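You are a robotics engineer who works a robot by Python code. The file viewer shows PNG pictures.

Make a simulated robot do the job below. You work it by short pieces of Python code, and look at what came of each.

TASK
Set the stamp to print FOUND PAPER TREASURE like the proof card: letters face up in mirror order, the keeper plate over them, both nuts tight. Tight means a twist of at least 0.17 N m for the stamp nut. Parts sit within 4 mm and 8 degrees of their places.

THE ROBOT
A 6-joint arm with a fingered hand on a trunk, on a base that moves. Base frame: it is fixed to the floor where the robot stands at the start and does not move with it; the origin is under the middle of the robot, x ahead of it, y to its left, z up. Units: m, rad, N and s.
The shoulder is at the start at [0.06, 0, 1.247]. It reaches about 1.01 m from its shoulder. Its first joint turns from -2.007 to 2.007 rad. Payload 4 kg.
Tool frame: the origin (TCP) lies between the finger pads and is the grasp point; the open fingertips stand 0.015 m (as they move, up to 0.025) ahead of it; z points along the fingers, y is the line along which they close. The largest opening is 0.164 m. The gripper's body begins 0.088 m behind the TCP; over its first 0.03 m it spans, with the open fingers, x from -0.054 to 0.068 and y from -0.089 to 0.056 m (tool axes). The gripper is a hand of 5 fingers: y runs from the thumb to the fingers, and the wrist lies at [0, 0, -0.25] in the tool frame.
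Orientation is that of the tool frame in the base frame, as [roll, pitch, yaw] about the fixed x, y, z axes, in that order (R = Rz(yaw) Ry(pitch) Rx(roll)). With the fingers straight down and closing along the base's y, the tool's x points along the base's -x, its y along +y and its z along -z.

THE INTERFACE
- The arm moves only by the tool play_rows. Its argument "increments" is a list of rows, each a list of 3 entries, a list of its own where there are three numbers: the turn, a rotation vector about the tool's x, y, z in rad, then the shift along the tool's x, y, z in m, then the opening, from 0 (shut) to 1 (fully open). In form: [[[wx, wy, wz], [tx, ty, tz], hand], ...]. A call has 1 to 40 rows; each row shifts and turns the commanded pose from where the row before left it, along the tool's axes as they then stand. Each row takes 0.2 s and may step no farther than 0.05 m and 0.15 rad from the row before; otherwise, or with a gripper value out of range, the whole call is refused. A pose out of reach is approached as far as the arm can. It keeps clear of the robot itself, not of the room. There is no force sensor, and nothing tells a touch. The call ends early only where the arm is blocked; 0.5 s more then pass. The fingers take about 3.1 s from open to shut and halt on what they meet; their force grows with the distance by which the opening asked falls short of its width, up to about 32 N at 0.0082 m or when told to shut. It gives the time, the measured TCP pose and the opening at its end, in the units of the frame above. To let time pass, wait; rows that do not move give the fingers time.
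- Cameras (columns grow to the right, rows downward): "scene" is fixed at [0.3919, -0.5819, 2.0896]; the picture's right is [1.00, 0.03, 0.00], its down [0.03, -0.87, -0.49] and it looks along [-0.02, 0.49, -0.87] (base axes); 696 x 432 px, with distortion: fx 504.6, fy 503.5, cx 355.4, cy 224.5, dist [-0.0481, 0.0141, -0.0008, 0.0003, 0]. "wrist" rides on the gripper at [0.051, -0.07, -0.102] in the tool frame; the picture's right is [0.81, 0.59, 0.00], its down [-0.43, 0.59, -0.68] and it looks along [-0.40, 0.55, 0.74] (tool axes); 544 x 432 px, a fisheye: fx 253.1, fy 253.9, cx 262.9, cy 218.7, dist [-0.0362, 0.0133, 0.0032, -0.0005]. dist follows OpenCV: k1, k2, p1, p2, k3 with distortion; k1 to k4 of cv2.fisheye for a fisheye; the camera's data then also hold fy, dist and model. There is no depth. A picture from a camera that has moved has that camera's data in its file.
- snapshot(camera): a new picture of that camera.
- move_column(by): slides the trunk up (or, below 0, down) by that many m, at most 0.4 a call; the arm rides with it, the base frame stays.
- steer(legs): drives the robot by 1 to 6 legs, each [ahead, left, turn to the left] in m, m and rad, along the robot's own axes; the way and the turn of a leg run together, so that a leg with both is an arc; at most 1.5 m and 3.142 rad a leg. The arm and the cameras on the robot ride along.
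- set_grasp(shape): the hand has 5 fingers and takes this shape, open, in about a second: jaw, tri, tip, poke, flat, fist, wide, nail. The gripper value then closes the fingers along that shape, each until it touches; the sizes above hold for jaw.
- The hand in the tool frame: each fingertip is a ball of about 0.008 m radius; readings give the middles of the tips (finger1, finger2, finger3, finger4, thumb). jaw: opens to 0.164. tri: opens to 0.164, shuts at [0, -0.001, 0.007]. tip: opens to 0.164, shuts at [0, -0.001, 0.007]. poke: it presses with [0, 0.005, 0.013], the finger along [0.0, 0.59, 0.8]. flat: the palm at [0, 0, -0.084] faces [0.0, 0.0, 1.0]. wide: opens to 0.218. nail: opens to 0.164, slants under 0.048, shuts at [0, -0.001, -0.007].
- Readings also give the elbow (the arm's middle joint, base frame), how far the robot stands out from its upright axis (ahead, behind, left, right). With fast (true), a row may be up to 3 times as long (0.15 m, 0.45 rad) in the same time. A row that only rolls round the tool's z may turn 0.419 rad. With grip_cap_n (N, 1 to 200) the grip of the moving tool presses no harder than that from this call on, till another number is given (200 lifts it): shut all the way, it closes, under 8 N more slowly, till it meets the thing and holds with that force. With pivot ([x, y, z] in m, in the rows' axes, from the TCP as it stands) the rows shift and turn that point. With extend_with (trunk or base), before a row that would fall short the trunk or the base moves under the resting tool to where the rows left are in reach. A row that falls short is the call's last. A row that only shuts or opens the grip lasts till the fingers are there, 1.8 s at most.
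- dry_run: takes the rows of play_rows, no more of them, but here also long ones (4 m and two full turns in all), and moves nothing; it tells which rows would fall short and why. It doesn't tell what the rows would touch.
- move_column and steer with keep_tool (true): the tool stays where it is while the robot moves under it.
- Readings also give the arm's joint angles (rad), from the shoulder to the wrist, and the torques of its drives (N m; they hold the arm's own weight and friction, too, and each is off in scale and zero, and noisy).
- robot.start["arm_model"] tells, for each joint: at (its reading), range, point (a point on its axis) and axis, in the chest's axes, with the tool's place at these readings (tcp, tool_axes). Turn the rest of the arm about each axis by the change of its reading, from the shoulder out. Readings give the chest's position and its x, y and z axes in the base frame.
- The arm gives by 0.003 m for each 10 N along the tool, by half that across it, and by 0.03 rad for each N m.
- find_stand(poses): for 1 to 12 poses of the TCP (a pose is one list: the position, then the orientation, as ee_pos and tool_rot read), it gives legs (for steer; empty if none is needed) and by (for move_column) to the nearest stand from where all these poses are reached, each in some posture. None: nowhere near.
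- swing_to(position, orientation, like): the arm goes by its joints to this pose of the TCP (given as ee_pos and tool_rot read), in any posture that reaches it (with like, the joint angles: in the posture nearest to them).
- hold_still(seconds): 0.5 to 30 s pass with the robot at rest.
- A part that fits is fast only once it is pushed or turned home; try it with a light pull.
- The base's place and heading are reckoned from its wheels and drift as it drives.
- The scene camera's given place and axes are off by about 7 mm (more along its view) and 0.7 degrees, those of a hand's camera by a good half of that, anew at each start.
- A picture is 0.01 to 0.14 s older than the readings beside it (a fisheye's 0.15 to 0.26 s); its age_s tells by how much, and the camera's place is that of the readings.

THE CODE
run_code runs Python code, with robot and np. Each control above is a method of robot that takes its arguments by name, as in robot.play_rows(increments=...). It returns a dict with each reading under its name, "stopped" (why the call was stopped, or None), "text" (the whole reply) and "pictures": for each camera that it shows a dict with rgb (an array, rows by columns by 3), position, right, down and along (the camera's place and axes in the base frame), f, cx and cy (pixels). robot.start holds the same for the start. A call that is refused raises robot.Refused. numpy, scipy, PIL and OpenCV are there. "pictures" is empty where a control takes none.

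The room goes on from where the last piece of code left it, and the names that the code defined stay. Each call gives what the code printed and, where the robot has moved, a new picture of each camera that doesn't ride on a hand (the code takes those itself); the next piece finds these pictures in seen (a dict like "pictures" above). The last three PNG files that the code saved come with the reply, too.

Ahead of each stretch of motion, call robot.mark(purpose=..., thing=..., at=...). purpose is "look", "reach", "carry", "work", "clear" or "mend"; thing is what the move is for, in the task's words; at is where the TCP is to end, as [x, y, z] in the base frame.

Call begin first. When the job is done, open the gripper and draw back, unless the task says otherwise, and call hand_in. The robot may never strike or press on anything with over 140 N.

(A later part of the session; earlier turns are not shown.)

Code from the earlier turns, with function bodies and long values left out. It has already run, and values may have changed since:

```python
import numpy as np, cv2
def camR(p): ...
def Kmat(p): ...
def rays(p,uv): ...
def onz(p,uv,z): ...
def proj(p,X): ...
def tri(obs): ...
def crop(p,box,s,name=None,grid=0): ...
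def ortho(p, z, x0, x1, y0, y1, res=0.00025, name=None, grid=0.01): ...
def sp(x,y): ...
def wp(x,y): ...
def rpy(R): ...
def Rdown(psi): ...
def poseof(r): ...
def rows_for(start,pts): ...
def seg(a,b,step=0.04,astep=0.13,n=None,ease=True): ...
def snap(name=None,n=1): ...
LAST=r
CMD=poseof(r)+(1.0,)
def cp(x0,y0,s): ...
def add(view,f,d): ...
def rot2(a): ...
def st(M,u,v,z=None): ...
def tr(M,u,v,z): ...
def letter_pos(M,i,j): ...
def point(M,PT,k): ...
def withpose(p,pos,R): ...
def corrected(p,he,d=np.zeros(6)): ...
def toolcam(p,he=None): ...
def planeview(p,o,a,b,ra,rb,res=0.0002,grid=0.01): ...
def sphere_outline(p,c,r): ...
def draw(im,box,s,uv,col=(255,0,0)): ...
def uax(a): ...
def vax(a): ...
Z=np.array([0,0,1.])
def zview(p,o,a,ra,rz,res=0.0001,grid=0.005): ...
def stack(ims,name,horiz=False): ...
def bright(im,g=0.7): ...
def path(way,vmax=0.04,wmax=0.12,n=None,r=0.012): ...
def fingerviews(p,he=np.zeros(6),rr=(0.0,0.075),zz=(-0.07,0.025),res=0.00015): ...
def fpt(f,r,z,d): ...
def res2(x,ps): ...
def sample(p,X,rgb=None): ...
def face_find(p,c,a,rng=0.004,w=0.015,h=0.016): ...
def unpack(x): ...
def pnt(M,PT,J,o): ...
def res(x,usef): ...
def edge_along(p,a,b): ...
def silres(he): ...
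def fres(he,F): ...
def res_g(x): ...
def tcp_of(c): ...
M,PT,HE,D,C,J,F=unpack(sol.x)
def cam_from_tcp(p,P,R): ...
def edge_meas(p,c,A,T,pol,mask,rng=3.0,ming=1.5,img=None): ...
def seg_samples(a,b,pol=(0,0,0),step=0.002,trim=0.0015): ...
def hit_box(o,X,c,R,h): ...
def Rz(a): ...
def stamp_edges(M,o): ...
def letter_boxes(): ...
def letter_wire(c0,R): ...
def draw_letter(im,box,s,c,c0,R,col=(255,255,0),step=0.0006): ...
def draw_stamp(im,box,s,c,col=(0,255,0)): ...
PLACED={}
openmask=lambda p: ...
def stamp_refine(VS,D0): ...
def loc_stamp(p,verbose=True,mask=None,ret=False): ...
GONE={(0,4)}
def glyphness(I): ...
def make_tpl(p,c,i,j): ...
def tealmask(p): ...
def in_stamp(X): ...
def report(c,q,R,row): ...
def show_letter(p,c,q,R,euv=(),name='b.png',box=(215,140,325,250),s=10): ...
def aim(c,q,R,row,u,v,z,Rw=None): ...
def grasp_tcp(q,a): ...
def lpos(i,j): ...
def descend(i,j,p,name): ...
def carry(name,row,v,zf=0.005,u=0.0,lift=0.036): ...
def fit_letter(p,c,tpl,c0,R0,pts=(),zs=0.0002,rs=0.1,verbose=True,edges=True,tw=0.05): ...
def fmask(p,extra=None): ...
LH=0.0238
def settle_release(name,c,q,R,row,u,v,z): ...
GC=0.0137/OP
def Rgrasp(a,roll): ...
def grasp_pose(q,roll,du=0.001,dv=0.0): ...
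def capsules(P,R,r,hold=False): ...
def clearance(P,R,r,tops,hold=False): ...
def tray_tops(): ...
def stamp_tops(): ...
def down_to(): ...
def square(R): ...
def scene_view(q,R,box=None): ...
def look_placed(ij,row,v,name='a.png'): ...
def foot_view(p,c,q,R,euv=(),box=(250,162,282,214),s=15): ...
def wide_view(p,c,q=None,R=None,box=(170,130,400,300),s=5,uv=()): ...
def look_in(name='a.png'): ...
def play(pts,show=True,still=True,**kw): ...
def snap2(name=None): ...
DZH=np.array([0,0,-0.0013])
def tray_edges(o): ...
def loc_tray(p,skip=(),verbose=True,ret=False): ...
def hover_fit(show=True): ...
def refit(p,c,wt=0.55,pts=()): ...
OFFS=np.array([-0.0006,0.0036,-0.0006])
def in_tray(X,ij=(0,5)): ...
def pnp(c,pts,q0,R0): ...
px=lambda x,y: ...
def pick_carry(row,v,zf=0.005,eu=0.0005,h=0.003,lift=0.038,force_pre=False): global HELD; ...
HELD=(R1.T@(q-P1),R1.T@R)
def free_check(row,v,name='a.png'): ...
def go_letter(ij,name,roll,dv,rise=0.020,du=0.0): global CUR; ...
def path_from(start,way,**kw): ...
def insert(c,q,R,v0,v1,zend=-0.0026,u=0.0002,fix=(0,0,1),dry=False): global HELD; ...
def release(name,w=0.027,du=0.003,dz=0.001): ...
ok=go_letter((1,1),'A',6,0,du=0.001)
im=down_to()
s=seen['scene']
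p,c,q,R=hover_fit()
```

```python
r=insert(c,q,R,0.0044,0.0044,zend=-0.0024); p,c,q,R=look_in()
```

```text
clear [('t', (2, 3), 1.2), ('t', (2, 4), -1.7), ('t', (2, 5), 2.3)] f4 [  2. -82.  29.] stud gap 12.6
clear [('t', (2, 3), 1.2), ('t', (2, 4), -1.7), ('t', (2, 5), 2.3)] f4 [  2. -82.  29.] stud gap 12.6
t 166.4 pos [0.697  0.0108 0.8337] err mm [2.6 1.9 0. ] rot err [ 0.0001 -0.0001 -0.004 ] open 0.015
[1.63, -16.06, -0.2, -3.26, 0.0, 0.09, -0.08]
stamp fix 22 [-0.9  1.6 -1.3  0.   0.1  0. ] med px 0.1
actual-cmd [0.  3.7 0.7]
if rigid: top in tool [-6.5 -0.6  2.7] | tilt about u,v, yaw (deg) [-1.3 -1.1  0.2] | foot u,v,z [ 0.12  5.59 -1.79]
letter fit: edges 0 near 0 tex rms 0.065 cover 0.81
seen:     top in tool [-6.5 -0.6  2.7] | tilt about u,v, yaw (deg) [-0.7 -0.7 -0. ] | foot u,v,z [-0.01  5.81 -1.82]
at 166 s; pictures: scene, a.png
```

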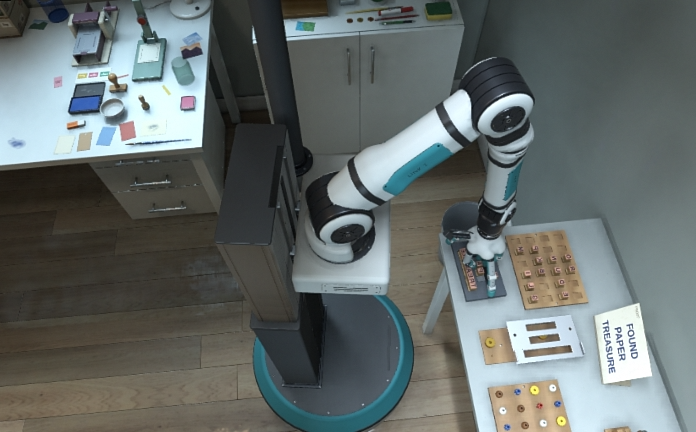

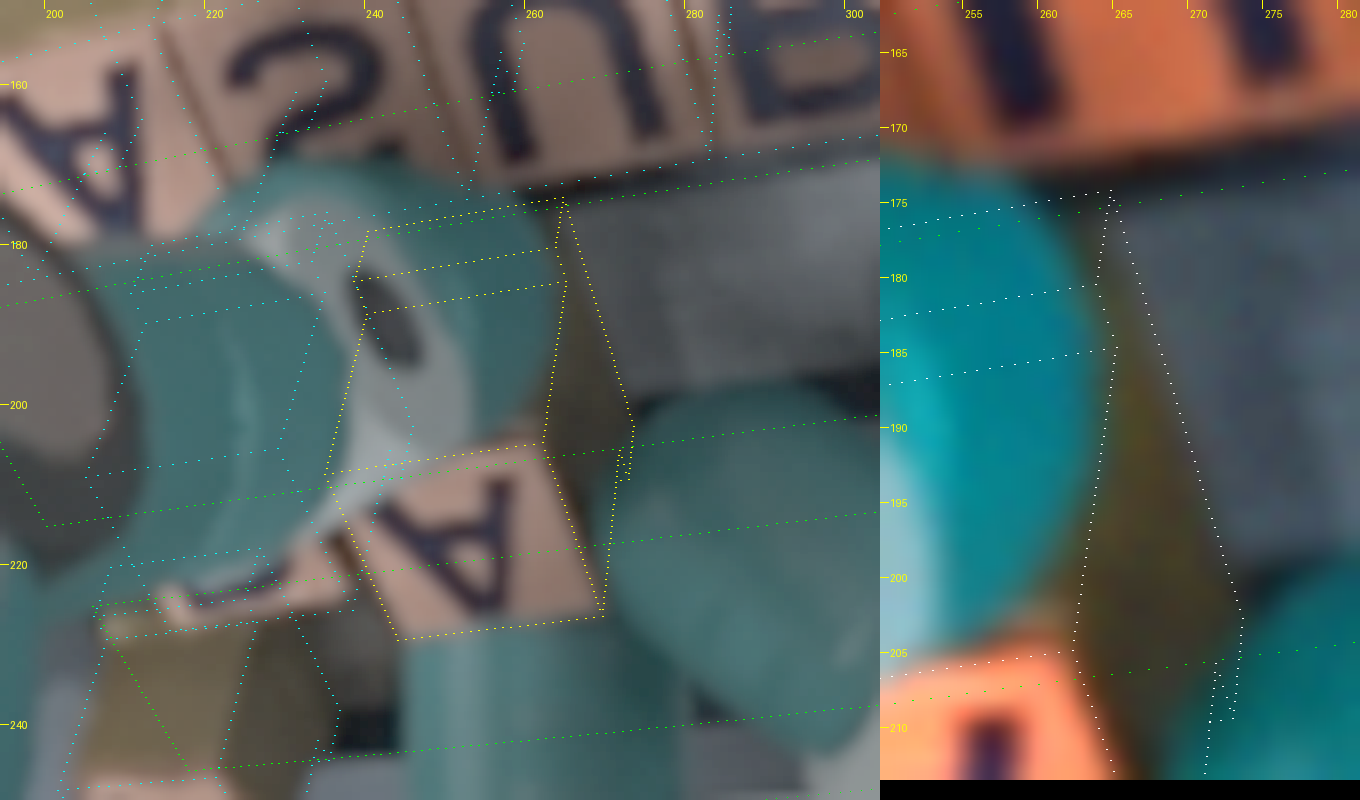

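```python
def slide(c,q,R,v1,z,u=0.0):
    row=CUR['row']; v0=in_stamp(q-R[:,2]*LH)[1]; n=max(1,int(np.ceil(abs(v1-v0)/0.0045)))
    W=[aim(c,q,R,row,u,v0+(v1-v0)*k/n,z,R)+(CMD[2],) for k in range(1,n+1)]
    robot.mark(purpose='carry',thing='letter '+CUR['name'],at=list(W[-1][0])); r=play(W); print(r['joint torques']); return r
r=slide(c,q,R,-0.0115,-0.0022); PLACED[(1,0)]=-0.0265; p,c,q,R=look_in()
```

```text
t 167.9 pos [ 0.6982 -0.0055  0.8332] err mm [ 0.6  2.6 -0.1] rot err [ 0.0011 -0.0018 -0.0038] open 0.0151
[0.81, -16.39, -0.3, -2.9, 0.08, 0.36, -0.12]
stamp fix 27 [-1.3 -0.3 -0.9  0.   0.1 -0. ] med px 0.18
actual-cmd [-0.6  5.1 -0.4]
if rigid: top in tool [-6.5 -0.6  2.7] | tilt about u,v, yaw (deg) [-1.2 -1.   0.3] | foot u,v,z [ -0.22 -10.17  -3.22]
letter fit: edges 0 near 0 tex rms 0.058 cover 0.81
seen:     top in tool [-6.5 -0.5  2.7] | tilt about u,v, yaw (deg) [-0.8 -0.4  0.5] | foot u,v,z [-0.34 -9.95 -3.25]
at 168 s; pictures: scene, a.png
```

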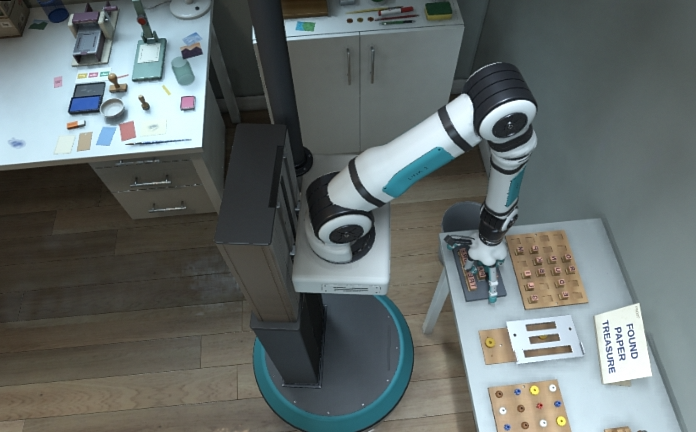

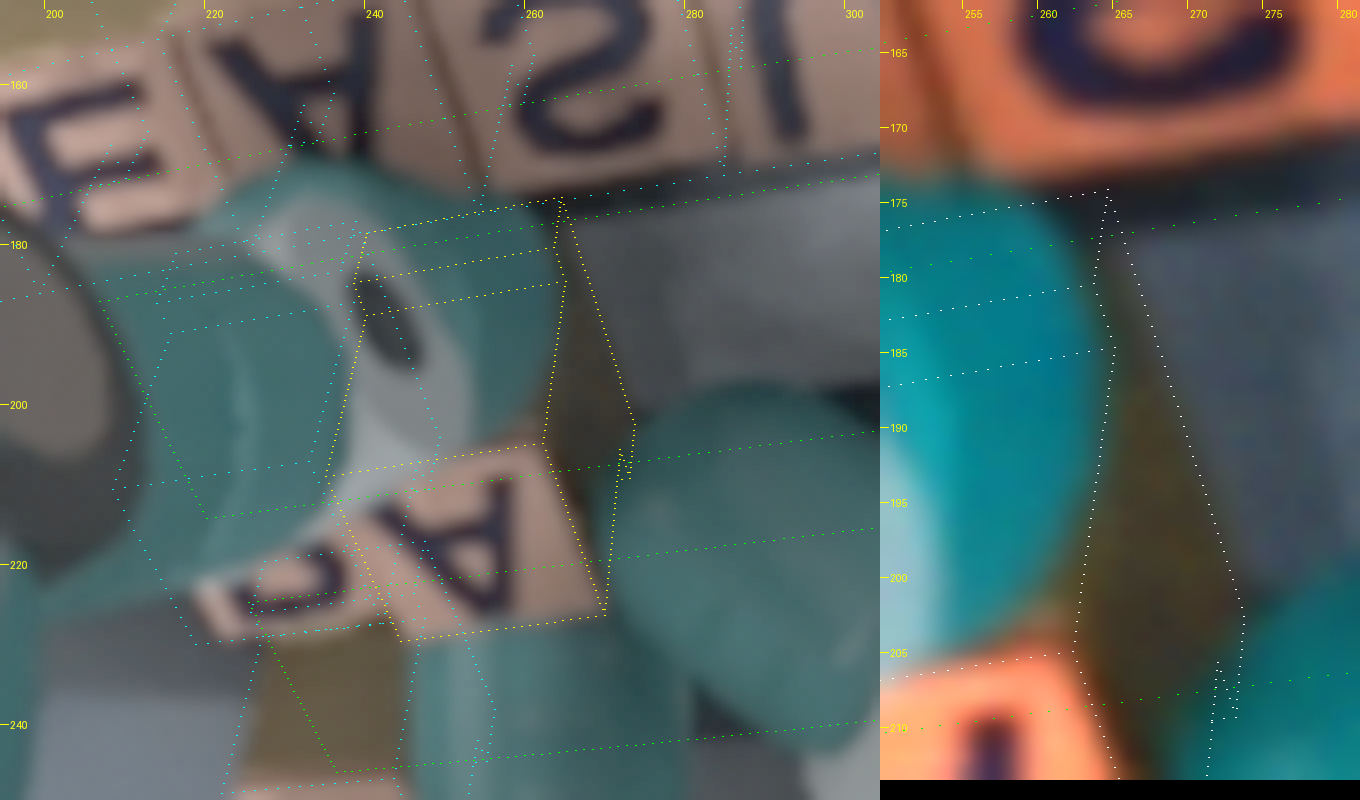

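```python
PLACED[(1,0)]=-0.025
r=release('A',du=0.0035,dz=0.002); p,c,q,R,ft=free_check(1,-0.010)
```

```text
open 169.8 0.0279 [[0.1131, -0.0366, -0.0107], [0.0124, 0.0174, 0.0061], [-0.0116, 0.0167, 0.0074], [-0.1133, -0.036, -0.0119], [-0.0004, -0.0237, 0.0065]]
stamp fix 33 [-0.   0.1 -0.   0.  -0.  -0. ] med px 0.17
letter fit: edges 0 near 0 tex rms 0.062 cover 1.0
top in tool [-4.7 -4.4  5.7] | tilt about u,v, yaw (deg) [0.1 0.2 0.2] | foot u,v,z [ -1.05 -10.88  -5.55]
f1 [-72.8  99.9   5.7] f2 [13.3 23.5 -2.8] f3 [21.2  0.8 -1.7] f4 [   7.7 -110.3   29.3] th [-20.6  -2.9  -0.6]
at 170 s; pictures: scene, a.png
```

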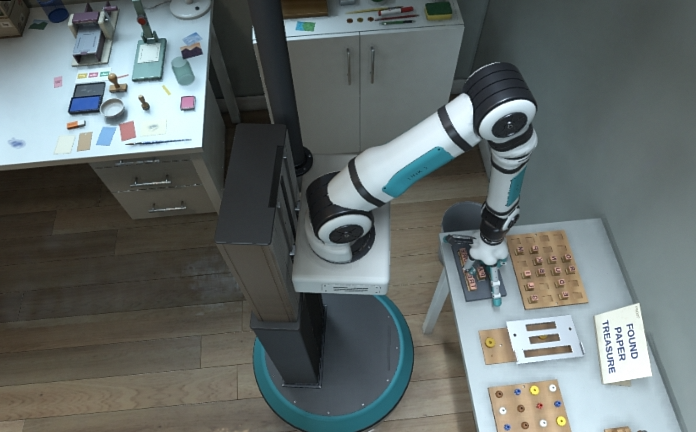

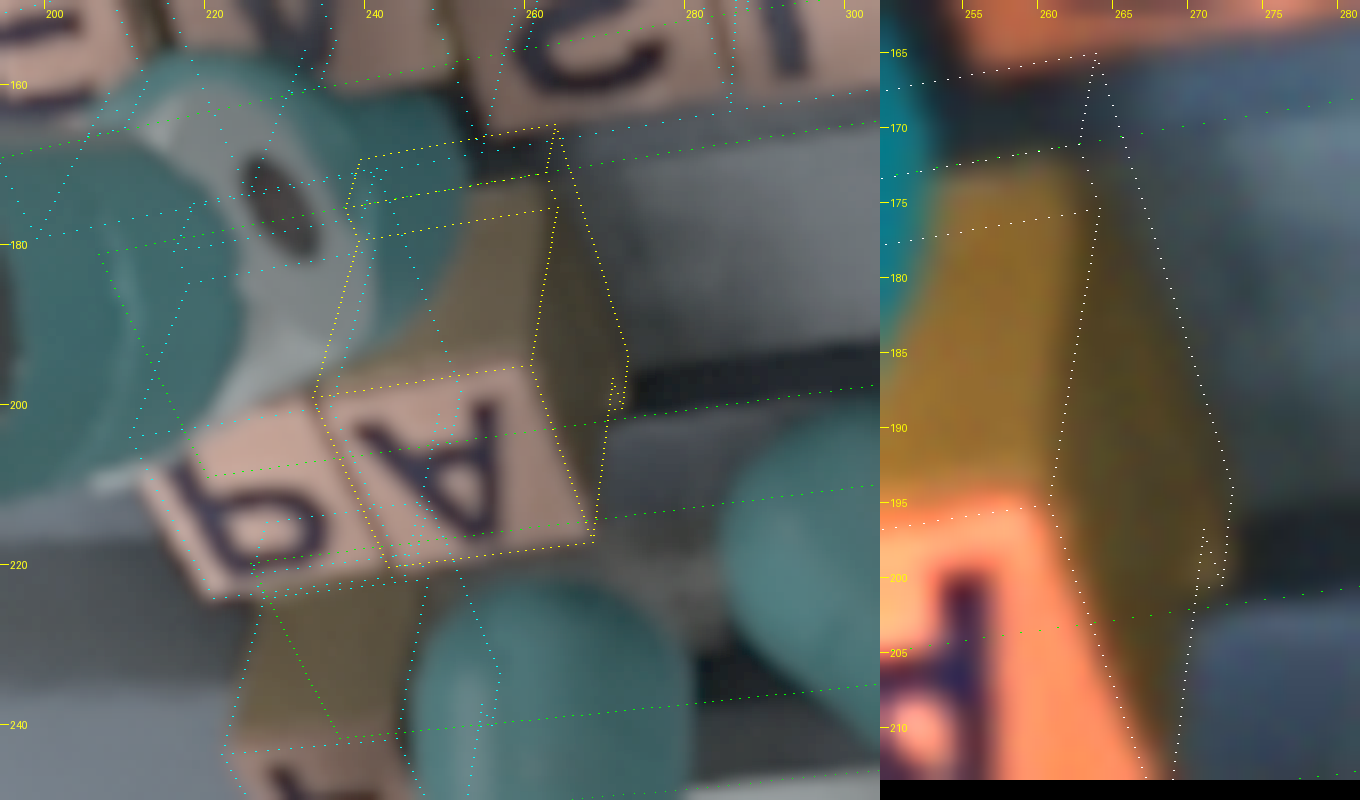

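```python
PLACED[(1,1)]=-0.0109; PLACED[(1,0)]=-0.0259
def fetch(ij,name,roll,dv,du=0.0015):
    ok=go_letter(ij,name,roll,dv,du=du); print('empty',ok)
    if ok:
        im=down_to(); s=robot.snapshot(camera='scene')['pictures']['scene']
        stack([im,crop(s,(440,225,620,320),6)],'a.png',True)
    else: stack([crop(snap(None,3),(0,0,544,432),2)],'a.png',True)
fetch((2,1),'P',0,0)
```

```text
clearance [('t', (3, 1), 2.3), ('f3', (2, 1), 1.8)]
t 172.4 pos [0.8605 0.0644 0.8519] err mm [2.4 1.5 1.4] rot err [ 0.0015  0.0014 -0.0026] open 0.0227
[[0.1131, -0.0366, -0.0107], [0.0115, 0.0162, 0.0076], [-0.0123, 0.0152, 0.0061], [-0.1118, -0.0375, -0.0107], [0.0006, -0.0199, 0.0074]]
empty True
tray fix 5 59 [ 1.4 -0.   0.3  0.1  0.2 -0.3] med 0.2
actual-cmd [2.9 3.4 0.7] move [ -2.6  -0.8 -19.9]
t 173.7 pos [0.8569 0.0647 0.831 ] err mm [1.4 2.6 0.4] rot err [ 0.0021  0.0004 -0.0026] open 0.0233
tray fix 3 62 [0.8 0.2 0.1 0.  0.1 0.2] med 0.19
letter from pinch u,v,z [ 1.7 -0.7  3.4] 0.81 0.01
at 174 s; pictures: scene, a.png
```

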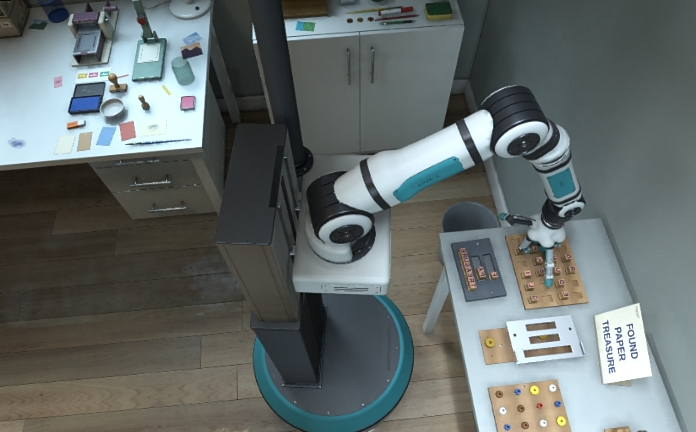

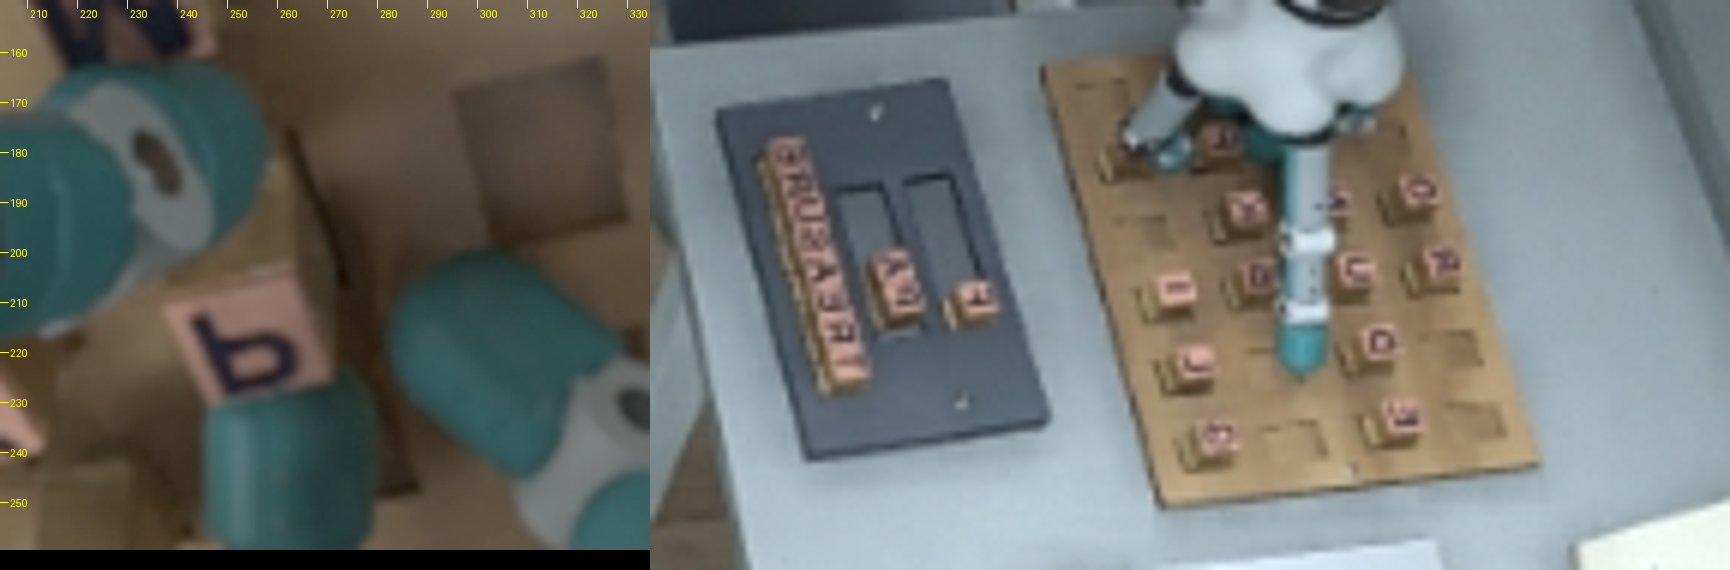

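```python
pick_carry(1,0.009,h=0.0025); p,c,q,R=hover_fit(); insert(c,q,R,0.0068,-0.0014,zend=-0.0024,dry=True)
```

```text
grip 174.8 0.0191 [[0.1059, -0.0336, -0.0068], [0.006, 0.0063, 0.0018], [-0.0094, 0.0126, 0.005], [-0.1033, -0.0323, -0.002], [0.0002, -0.0107, 0.004]]
t 178.5 pos [0.6969 0.013  0.8428] err mm [2.  2.4 0.9] rot err [-0.0003  0.0005 -0.0033] open 0.0173
[[0.0889, -0.029, 0.0053], [0.0071, 0.0099, 0.0043], [-0.008, 0.0123, 0.0051], [-0.0895, -0.0287, 0.004], [0.0005, -0.0146, 0.0065]] [0.7, -16.6, -0.03, -3.38, -0.04, 0.12, -0.19]
stamp fix 49 [-0.9  0.9 -0.9  0.1  0.   0. ] med px 0.08
actual-cmd [-0.3  4.6 -1. ] expected top in tool [-5.7  0.5  2.2] open 0.0173
letter fit: edges 21 near 1 tex rms 0.051 cover 0.75
top in tool [-5.8 -0.4  2.2] | tilt about u,v, yaw (deg) [ 2.8 -2.4  1.2] | foot u,v,z [ 1.02 10.67  4.65]
top.n 1.34 -> thumb says dz 1.17
letter fit: edges 21 near 1 tex rms 0.056 cover 0.75
top in tool [-6.2  0.   2.8] | tilt about u,v, yaw (deg) [ 3.  -2.8  1.6] | foot u,v,z [ 1.75 10.54  4.02]
clear [('t', (2, 3), 1.5), ('t', (2, 4), -2.8), ('t', (2, 5), 0.6), ('f3', (1, 1), 2.5)] f4 [ -5. -82.  19.] stud gap 13.0
clear [('t', (2, 3), -2.6), ('t', (2, 4), -2.6), ('t', (1, 1), 2.9), ('f3', (1, 1), -3.2)] f4 [ -4. -90.  19.] stud gap 16.3
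at 178 s; pictures: scene, a.png
```

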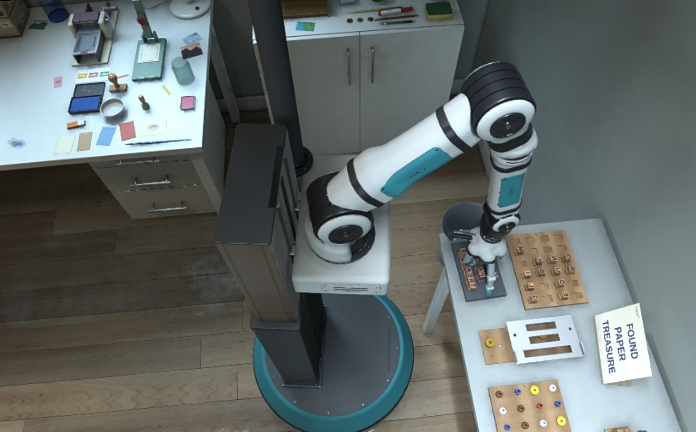

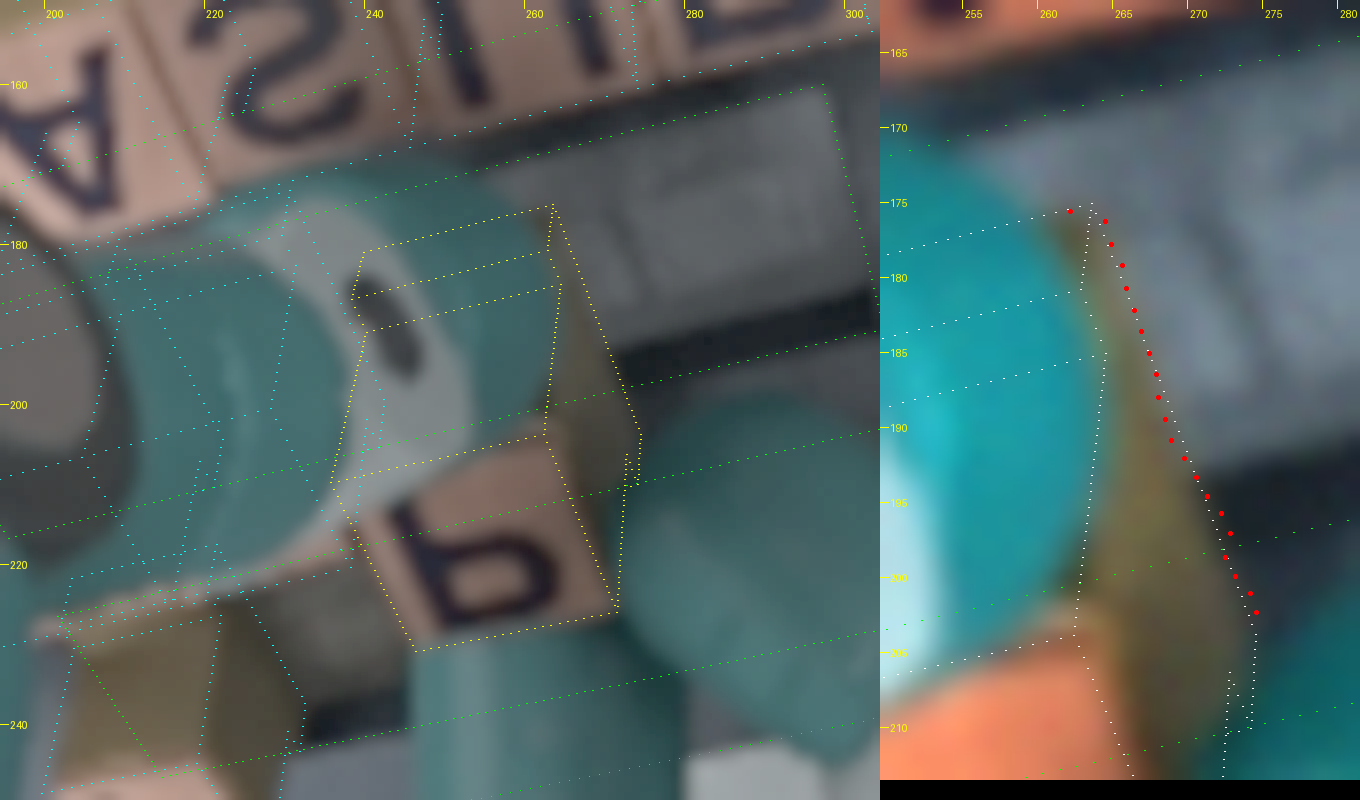

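```python
r=insert(c,q,R,0.0072,0.0072,zend=-0.0024,fix=(0.5,0.8,1)); p,c,q,R=look_in()
```

```text
clear [('t', (2, 4), -1.7), ('t', (2, 5), 0.6)] f4 [ -4. -81.  22.] stud gap 12.7
clear [('t', (2, 4), -1.7), ('t', (2, 5), 0.6)] f4 [ -4. -81.  22.] stud gap 12.7
t 180.0 pos [0.6955 0.0106 0.8357] err mm [1.  2.7 0.3] rot err [-0.0009 -0.0044  0.0003] open 0.0168
[1.14, -16.78, -0.11, -3.42, 0.13, 0.17, -0.15]
stamp fix 25 [-0.3  0.4 -0.3  0.   0.   0. ] med px 0.1
actual-cmd [ 0.4  4.9 -0.4]
if rigid: top in tool [-6.2  0.   2.8] | tilt about u,v, yaw (deg) [ 1.4 -0.9  0.2] | foot u,v,z [ 0.62  7.33 -1.8 ]
letter fit: edges 0 near 0 tex rms 0.073 cover 0.8
seen:     top in tool [-6.4  0.1  2.8] | tilt about u,v, yaw (deg) [ 1.1 -0.7 -0.3] | foot u,v,z [ 0.7   7.   -1.78]
at 180 s; pictures: scene, a.png
```

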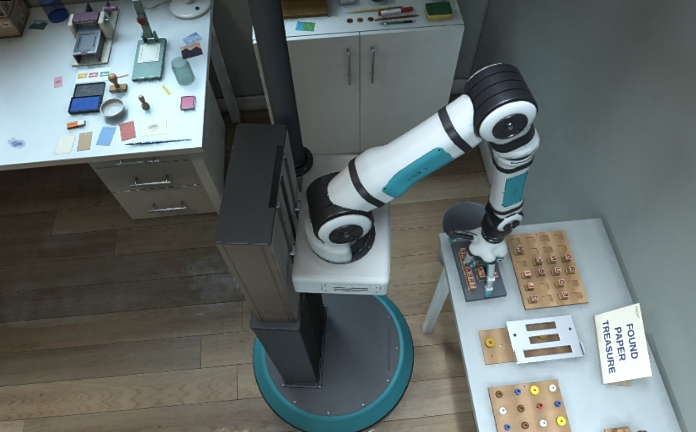

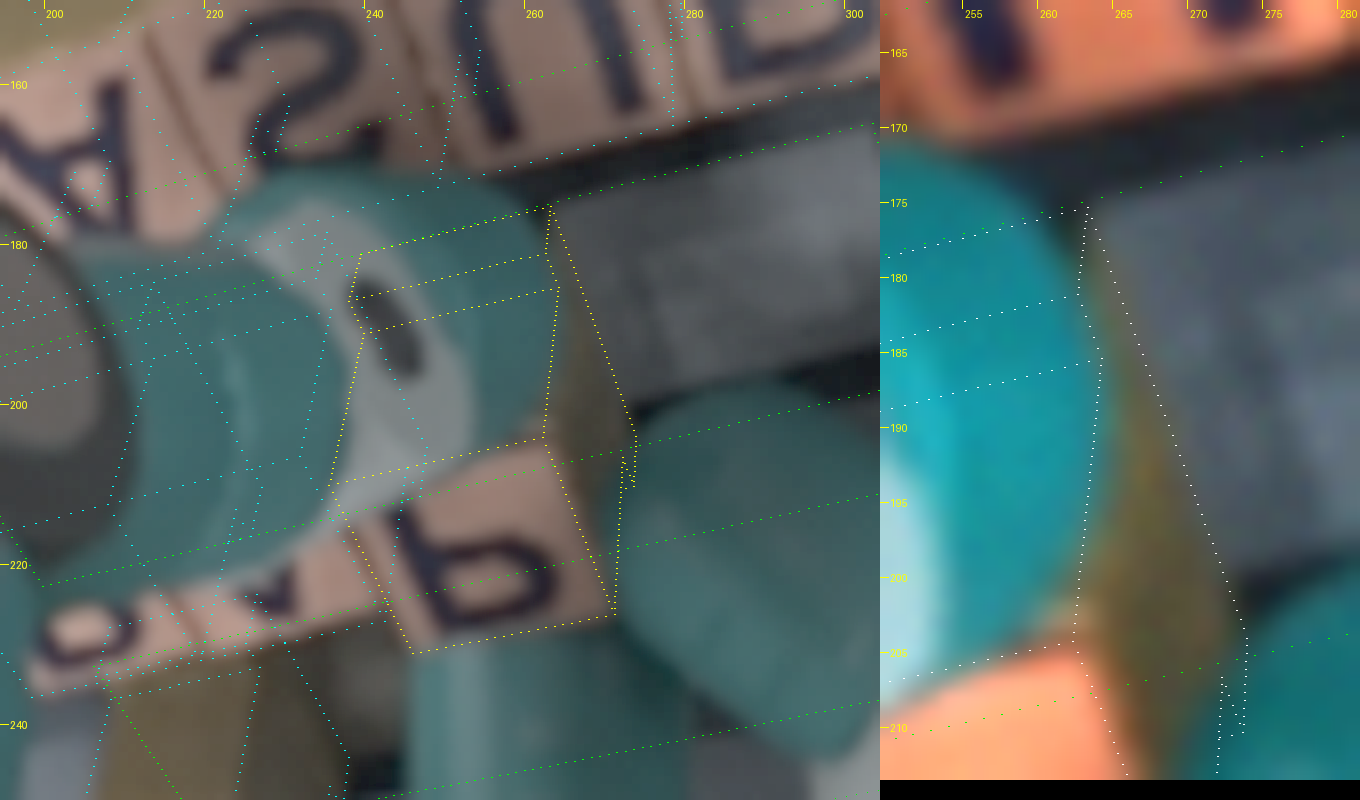

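```python
r=slide(c,q,R,-0.0022,-0.0022,u=0.0002); PLACED[(1,0)]=-0.0314; PLACED[(1,1)]=-0.0164; p,c,q,R=look_in('b.png')
ft=in_stamp(q-R[:,2]*LH)
if ft[2]<-0.0012 and abs(ft[0])<0.0012:
    r=release('P',w=0.0235 if LAST['opening']<0.0175 else 0.027,du=0.002,dz=0.0015); p,c,q,R,ft=free_check(1,-0.0014)
```

```text
t 181.3 pos [0.697  0.0018 0.8351] err mm [1.3 3.  0.1] rot err [-0.0009 -0.0044  0.0003] open 0.0158
[1.56, -16.86, -0.44, -3.5, -0.07, 0.29, -0.1]
stamp fix 26 [ 0.4  1.2 -0.   0.  -0.  -0. ] med px 0.12
actual-cmd [ 0.6  4.5 -0.9]
if rigid: top in tool [-6.2  0.   2.8] | tilt about u,v, yaw (deg) [ 1.5 -0.9  0.2] | foot u,v,z [ 0.2  -2.19 -2.67]
letter fit: edges 0 near 0 tex rms 0.062 cover 0.79
seen:     top in tool [-6.1 -0.   2.8] | tilt about u,v, yaw (deg) [ 1.3 -0.7 -0.1] | foot u,v,z [ 0.07 -2.23 -2.65]
open 183.0 0.0239 [[0.1013, -0.0333, -0.0019], [0.0102, 0.0139, 0.0054], [-0.0112, 0.0152, 0.006], [-0.1021, -0.0324, -0.0021], [0.0002, -0.0183, 0.0052]]
stamp fix 28 [-1.1  0.9 -0.9  0.1  0.1 -0. ] med px 0.12
letter fit: edges 0 near 0 tex rms 0.069 cover 0.89
top in tool [-2.8 -1.7  7.4] | tilt about u,v, yaw (deg) [ 0.1 -0.1 -0.2] | foot u,v,z [-0.99  0.11 -5.55]
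f1 [-62.2  90.    9. ] f2 [10.  17.2  1.1] f3 [17.7 -2.9  0.8] f4 [ 1.000e-01 -1.036e+02  1.240e+01] th [-17.6  -2.1   2.9]
at 183 s; pictures: scene, b.png, a.png
```

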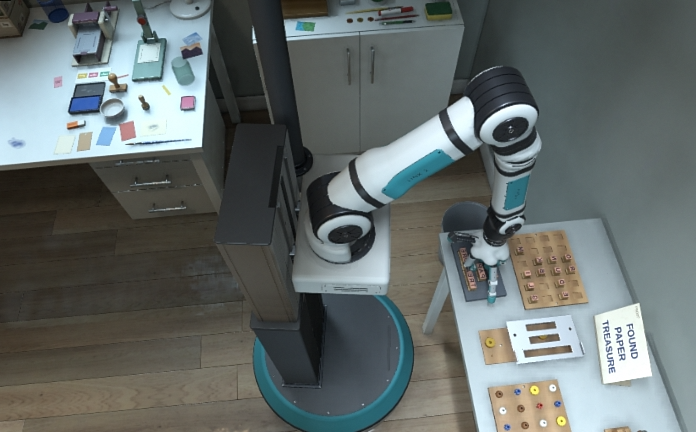

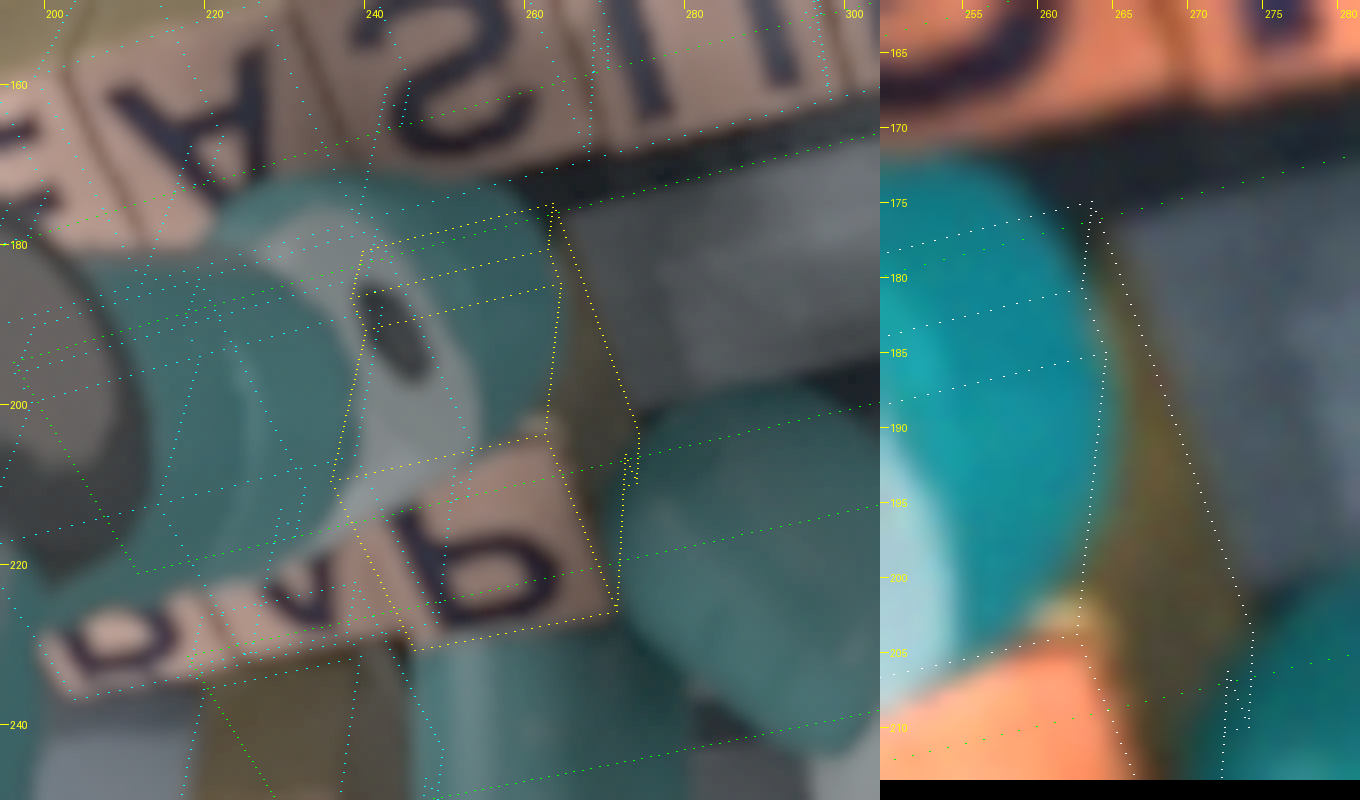

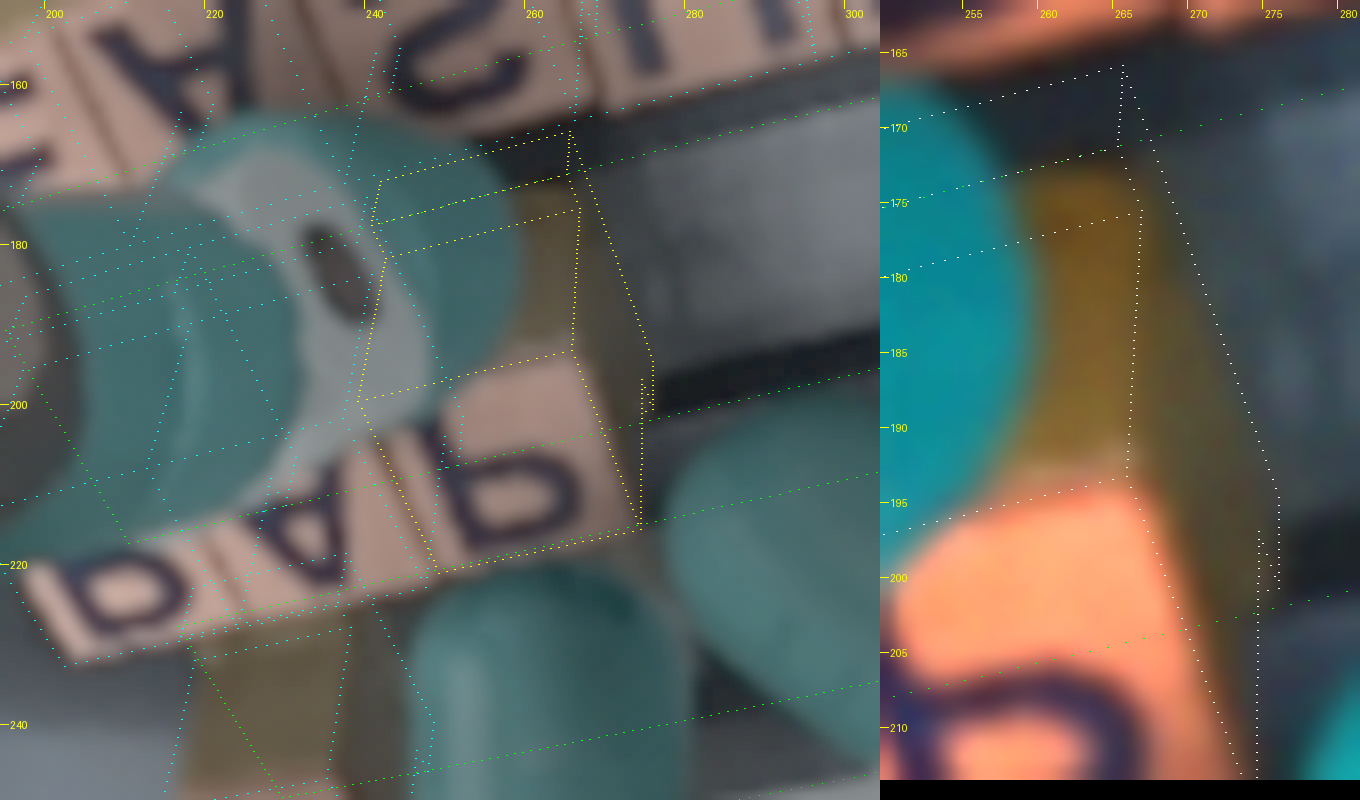

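```python
PLACED[(1,2)]=-0.0003; PLACED[(1,1)]=-0.0155; PLACED[(1,0)]=-0.0307
fetch((1,5),'E',3,0.0028,du=0.0)
```

```text
clearance [('f2', (1, 4), -0.7), ('f3', (1, 5), 1.8)]
t 186.0 pos [ 0.92   -0.0733  0.8557] err mm [0.1 3.5 2.2] rot err [ 0.0042 -0.0006 -0.0019] open 0.0243
[[0.1136, -0.0374, -0.0105], [0.013, 0.0155, 0.0055], [-0.0121, 0.0154, 0.0062], [-0.1125, -0.0356, -0.0112], [0.0002, -0.0183, 0.0052]]
empty False
at 186 s; pictures: scene, a.png
```

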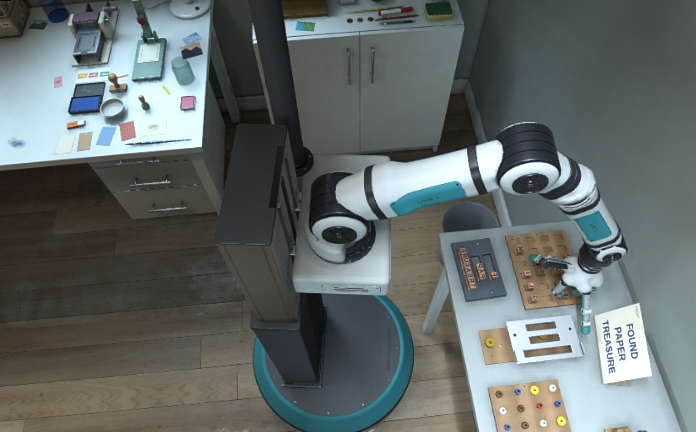

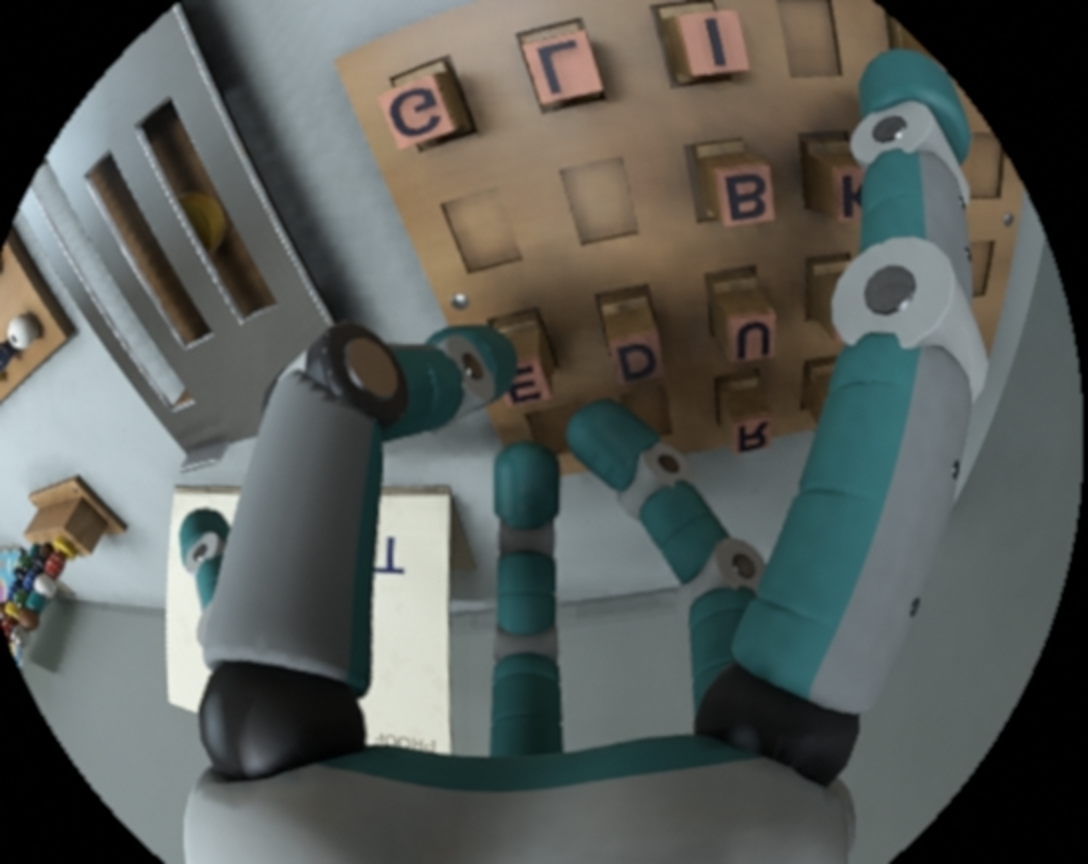

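```python
def fetch(ij,name,roll,dv,du=0.0015):
    go_letter(ij,name,roll,dv,du=du); ft=LAST['fingertips']; ok=min(abs(ft[0][0]),abs(ft[3][0]))>0.1085; print('empty',ok)
    if ok:
        im=down_to(); s=robot.snapshot(camera='scene')['pictures']['scene']
        stack([im,crop(s,(440,225,620,320),6)],'a.png',True)
    else: stack([crop(snap(None,3),(0,0,544,432),2)],'a.png',True)
CUR['dv']=0.0036
Pg,Rg=grasp_pose(lpos(1,5),3,dv=0.0036); print(clearance(Pg,Rg,0.0197,tray_tops()))
im=down_to(); s=robot.snapshot(camera='scene')['pictures']['scene']; stack([im,crop(s,(440,225,620,320),6)],'a.png',True)
```

```text
[('f2', (1, 4), -0.2), ('f2', (1, 5), 2.4), ('f3', (1, 5), 1.8)]
tray fix 7 46 [ 0.8  0.1 -0.8  0.5  0.  -0.2] med 0.29
actual-cmd [-0.2  3.9  0.5] move [  0.6  -2.1 -23. ]
t 187.3 pos [ 0.9216 -0.0767  0.8306] err mm [1.1 2.3 0.1] rot err [ 0.0025 -0.0015  0.0001] open 0.0243
tray fix 4 42 [ 0.1 -0.1 -0.   0.4 -0.  -0.2] med 0.13
letter from pinch u,v,z [1.3 4.6 5. ] 0.83 0.01
at 187 s; pictures: scene, a.png
```

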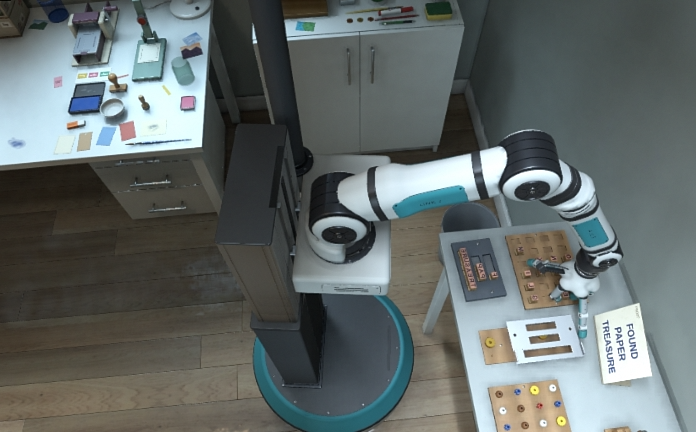

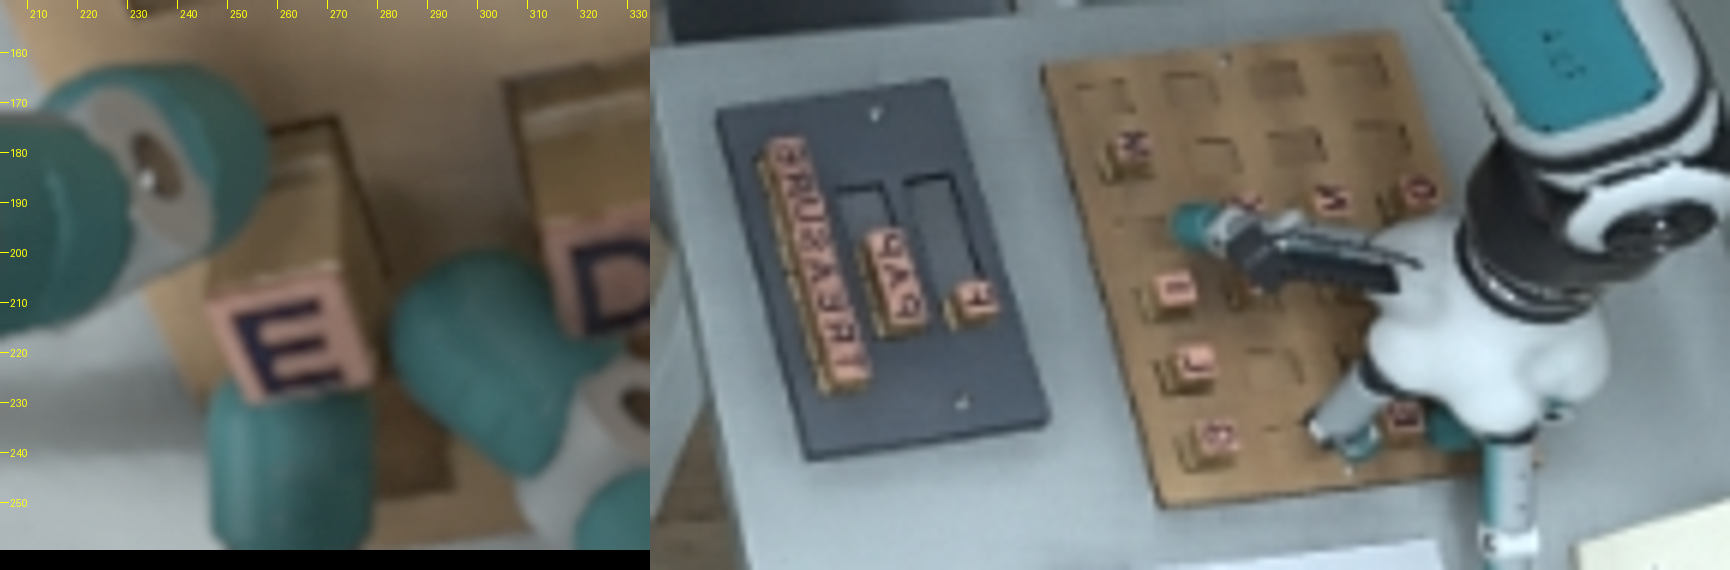

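```python
def pick_carry(row,v,zf=0.005,eu=0.0005,h=0.0025,lift=0.038):
    global HELD
    e=CUR['e']; c=CUR['c']; P,Rt=tcp_of(c); a=M['ta']
    sh=np.clip(e[0]-eu,-0.0025,0.0015)*uax(a)+np.clip(e[1]+0.0001,-0.002,0.005)*vax(a)+(np.clip(e[2]-h,-0.003,0.003) if abs(e[2]-h)>0.0008 else 0)*Z
    robot.mark(purpose='reach',thing='letter '+CUR['name'],at=list(CMD[0]+sh))
    top=CUR['Y']-sh+(0.0023-(e[0]-sh@uax(a)))*uax(a)
    HELD=(Rt.T@(top-P)+DZH,Rt.T@Rz(a)); CUR.update(row=row,v=v)
    pre=[(CMD[0]+sh*0.85,CMD[1],0.0202/0.164)] if np.linalg.norm(sh)>0.003 else []
    r=play(pre+[(CMD[0]+sh,CMD[1],GC)]*3,show=False,still=False); print('grip',r['t'],r['opening'],r['fingertips'])
    GONE.add(CUR['ij'])
    Rp=Rz(M['sa'])@HELD[1].T@(Rt.T@CMD[1]); tgt=st(M,(1-row)*M['sp']+0.0005,v,M['sz']+zf+LH)-Rp@HELD[0]-OFFS
    up=CMD[0]+[0,0,lift]; over=np.r_[tgt[:2],up[2]-0.003]+0.005*vax(M['sa'])
    robot.mark(purpose='carry',thing='letter '+CUR['name'],at=list(tgt))
    pre=[(CMD[0]+[0,0,z],CMD[1],GC) for z in (0.005,0.017,0.030) if z<lift-0.004]
    s1=path_from(pre[-1],[(up,CMD[1],GC),(over,Rp,GC)],vmax=0.04,r=0.006)
    s2=[(over*(1-s)+tgt*s+0.002*vax(M['sa'])*np.sin(np.pi*s),Rp,GC) for s in (0.25,0.62,0.9,1.0)]
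    r=play(pre+s1+s2); print(r['fingertips'],r['joint torques'])
pick_carry(1,0.0197); p,c,q,R=hover_fit(); insert(c,q,R,0.018,0.0138,zend=-0.0024,dry=True)
```

```text
grip 189.2 0.0176 [[0.0955, -0.0309, 0.0033], [0.0074, 0.008, 0.0028], [-0.0094, 0.013, 0.0061], [-0.0989, -0.0319, 0.001], [0.0001, -0.0115, 0.004]]
t 193.3 pos [0.6946 0.0233 0.841 ] err mm [ 1.7  1.9 -0.6] rot err [-0.0001 -0.0029 -0.0016] open 0.0169
[[0.0951, -0.0314, 0.0027], [0.0068, 0.0108, 0.0037], [-0.0086, 0.0124, 0.0044], [-0.0887, -0.0289, 0.0052], [0.0, -0.0147, 0.0045]] [0.82, -16.7, 0.24, -3.35, 0.14, 0.16, -0.21]
stamp fix 66 [ 0.1  0.1  0.6 -0.  -0.   0.1] med px 0.13
actual-cmd [ 0.6  5.  -1.2] expected top in tool [-5.9  0.5  2.2] open 0.0169
letter fit: edges 26 near 6 tex rms 0.082 cover 0.7
top in tool [-4.3 -0.7  2.2] | tilt about u,v, yaw (deg) [-0.5 -2.9  0.5] | foot u,v,z [ 1.47 21.79  4.43]
top.n 0.72 -> thumb says dz 1.91
letter fit: edges 26 near 6 tex rms 0.073 cover 0.71
top in tool [-4.9  0.1  3.2] | tilt about u,v, yaw (deg) [-0.1 -2.4  0.6] | foot u,v,z [ 2.17 21.51  3.37]
clear [('t', (2, 4), -1.0), ('t', (2, 5), -2.2)] f4 [ -2. -71.  24.] stud gap 12.4
clear [('t', (2, 4), -1.9), ('t', (2, 5), -1.9), ('f3', (1, 2), -0.0)] f4 [ -2. -75.  24.] stud gap 11.8
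at 193 s; pictures: scene, a.png
```

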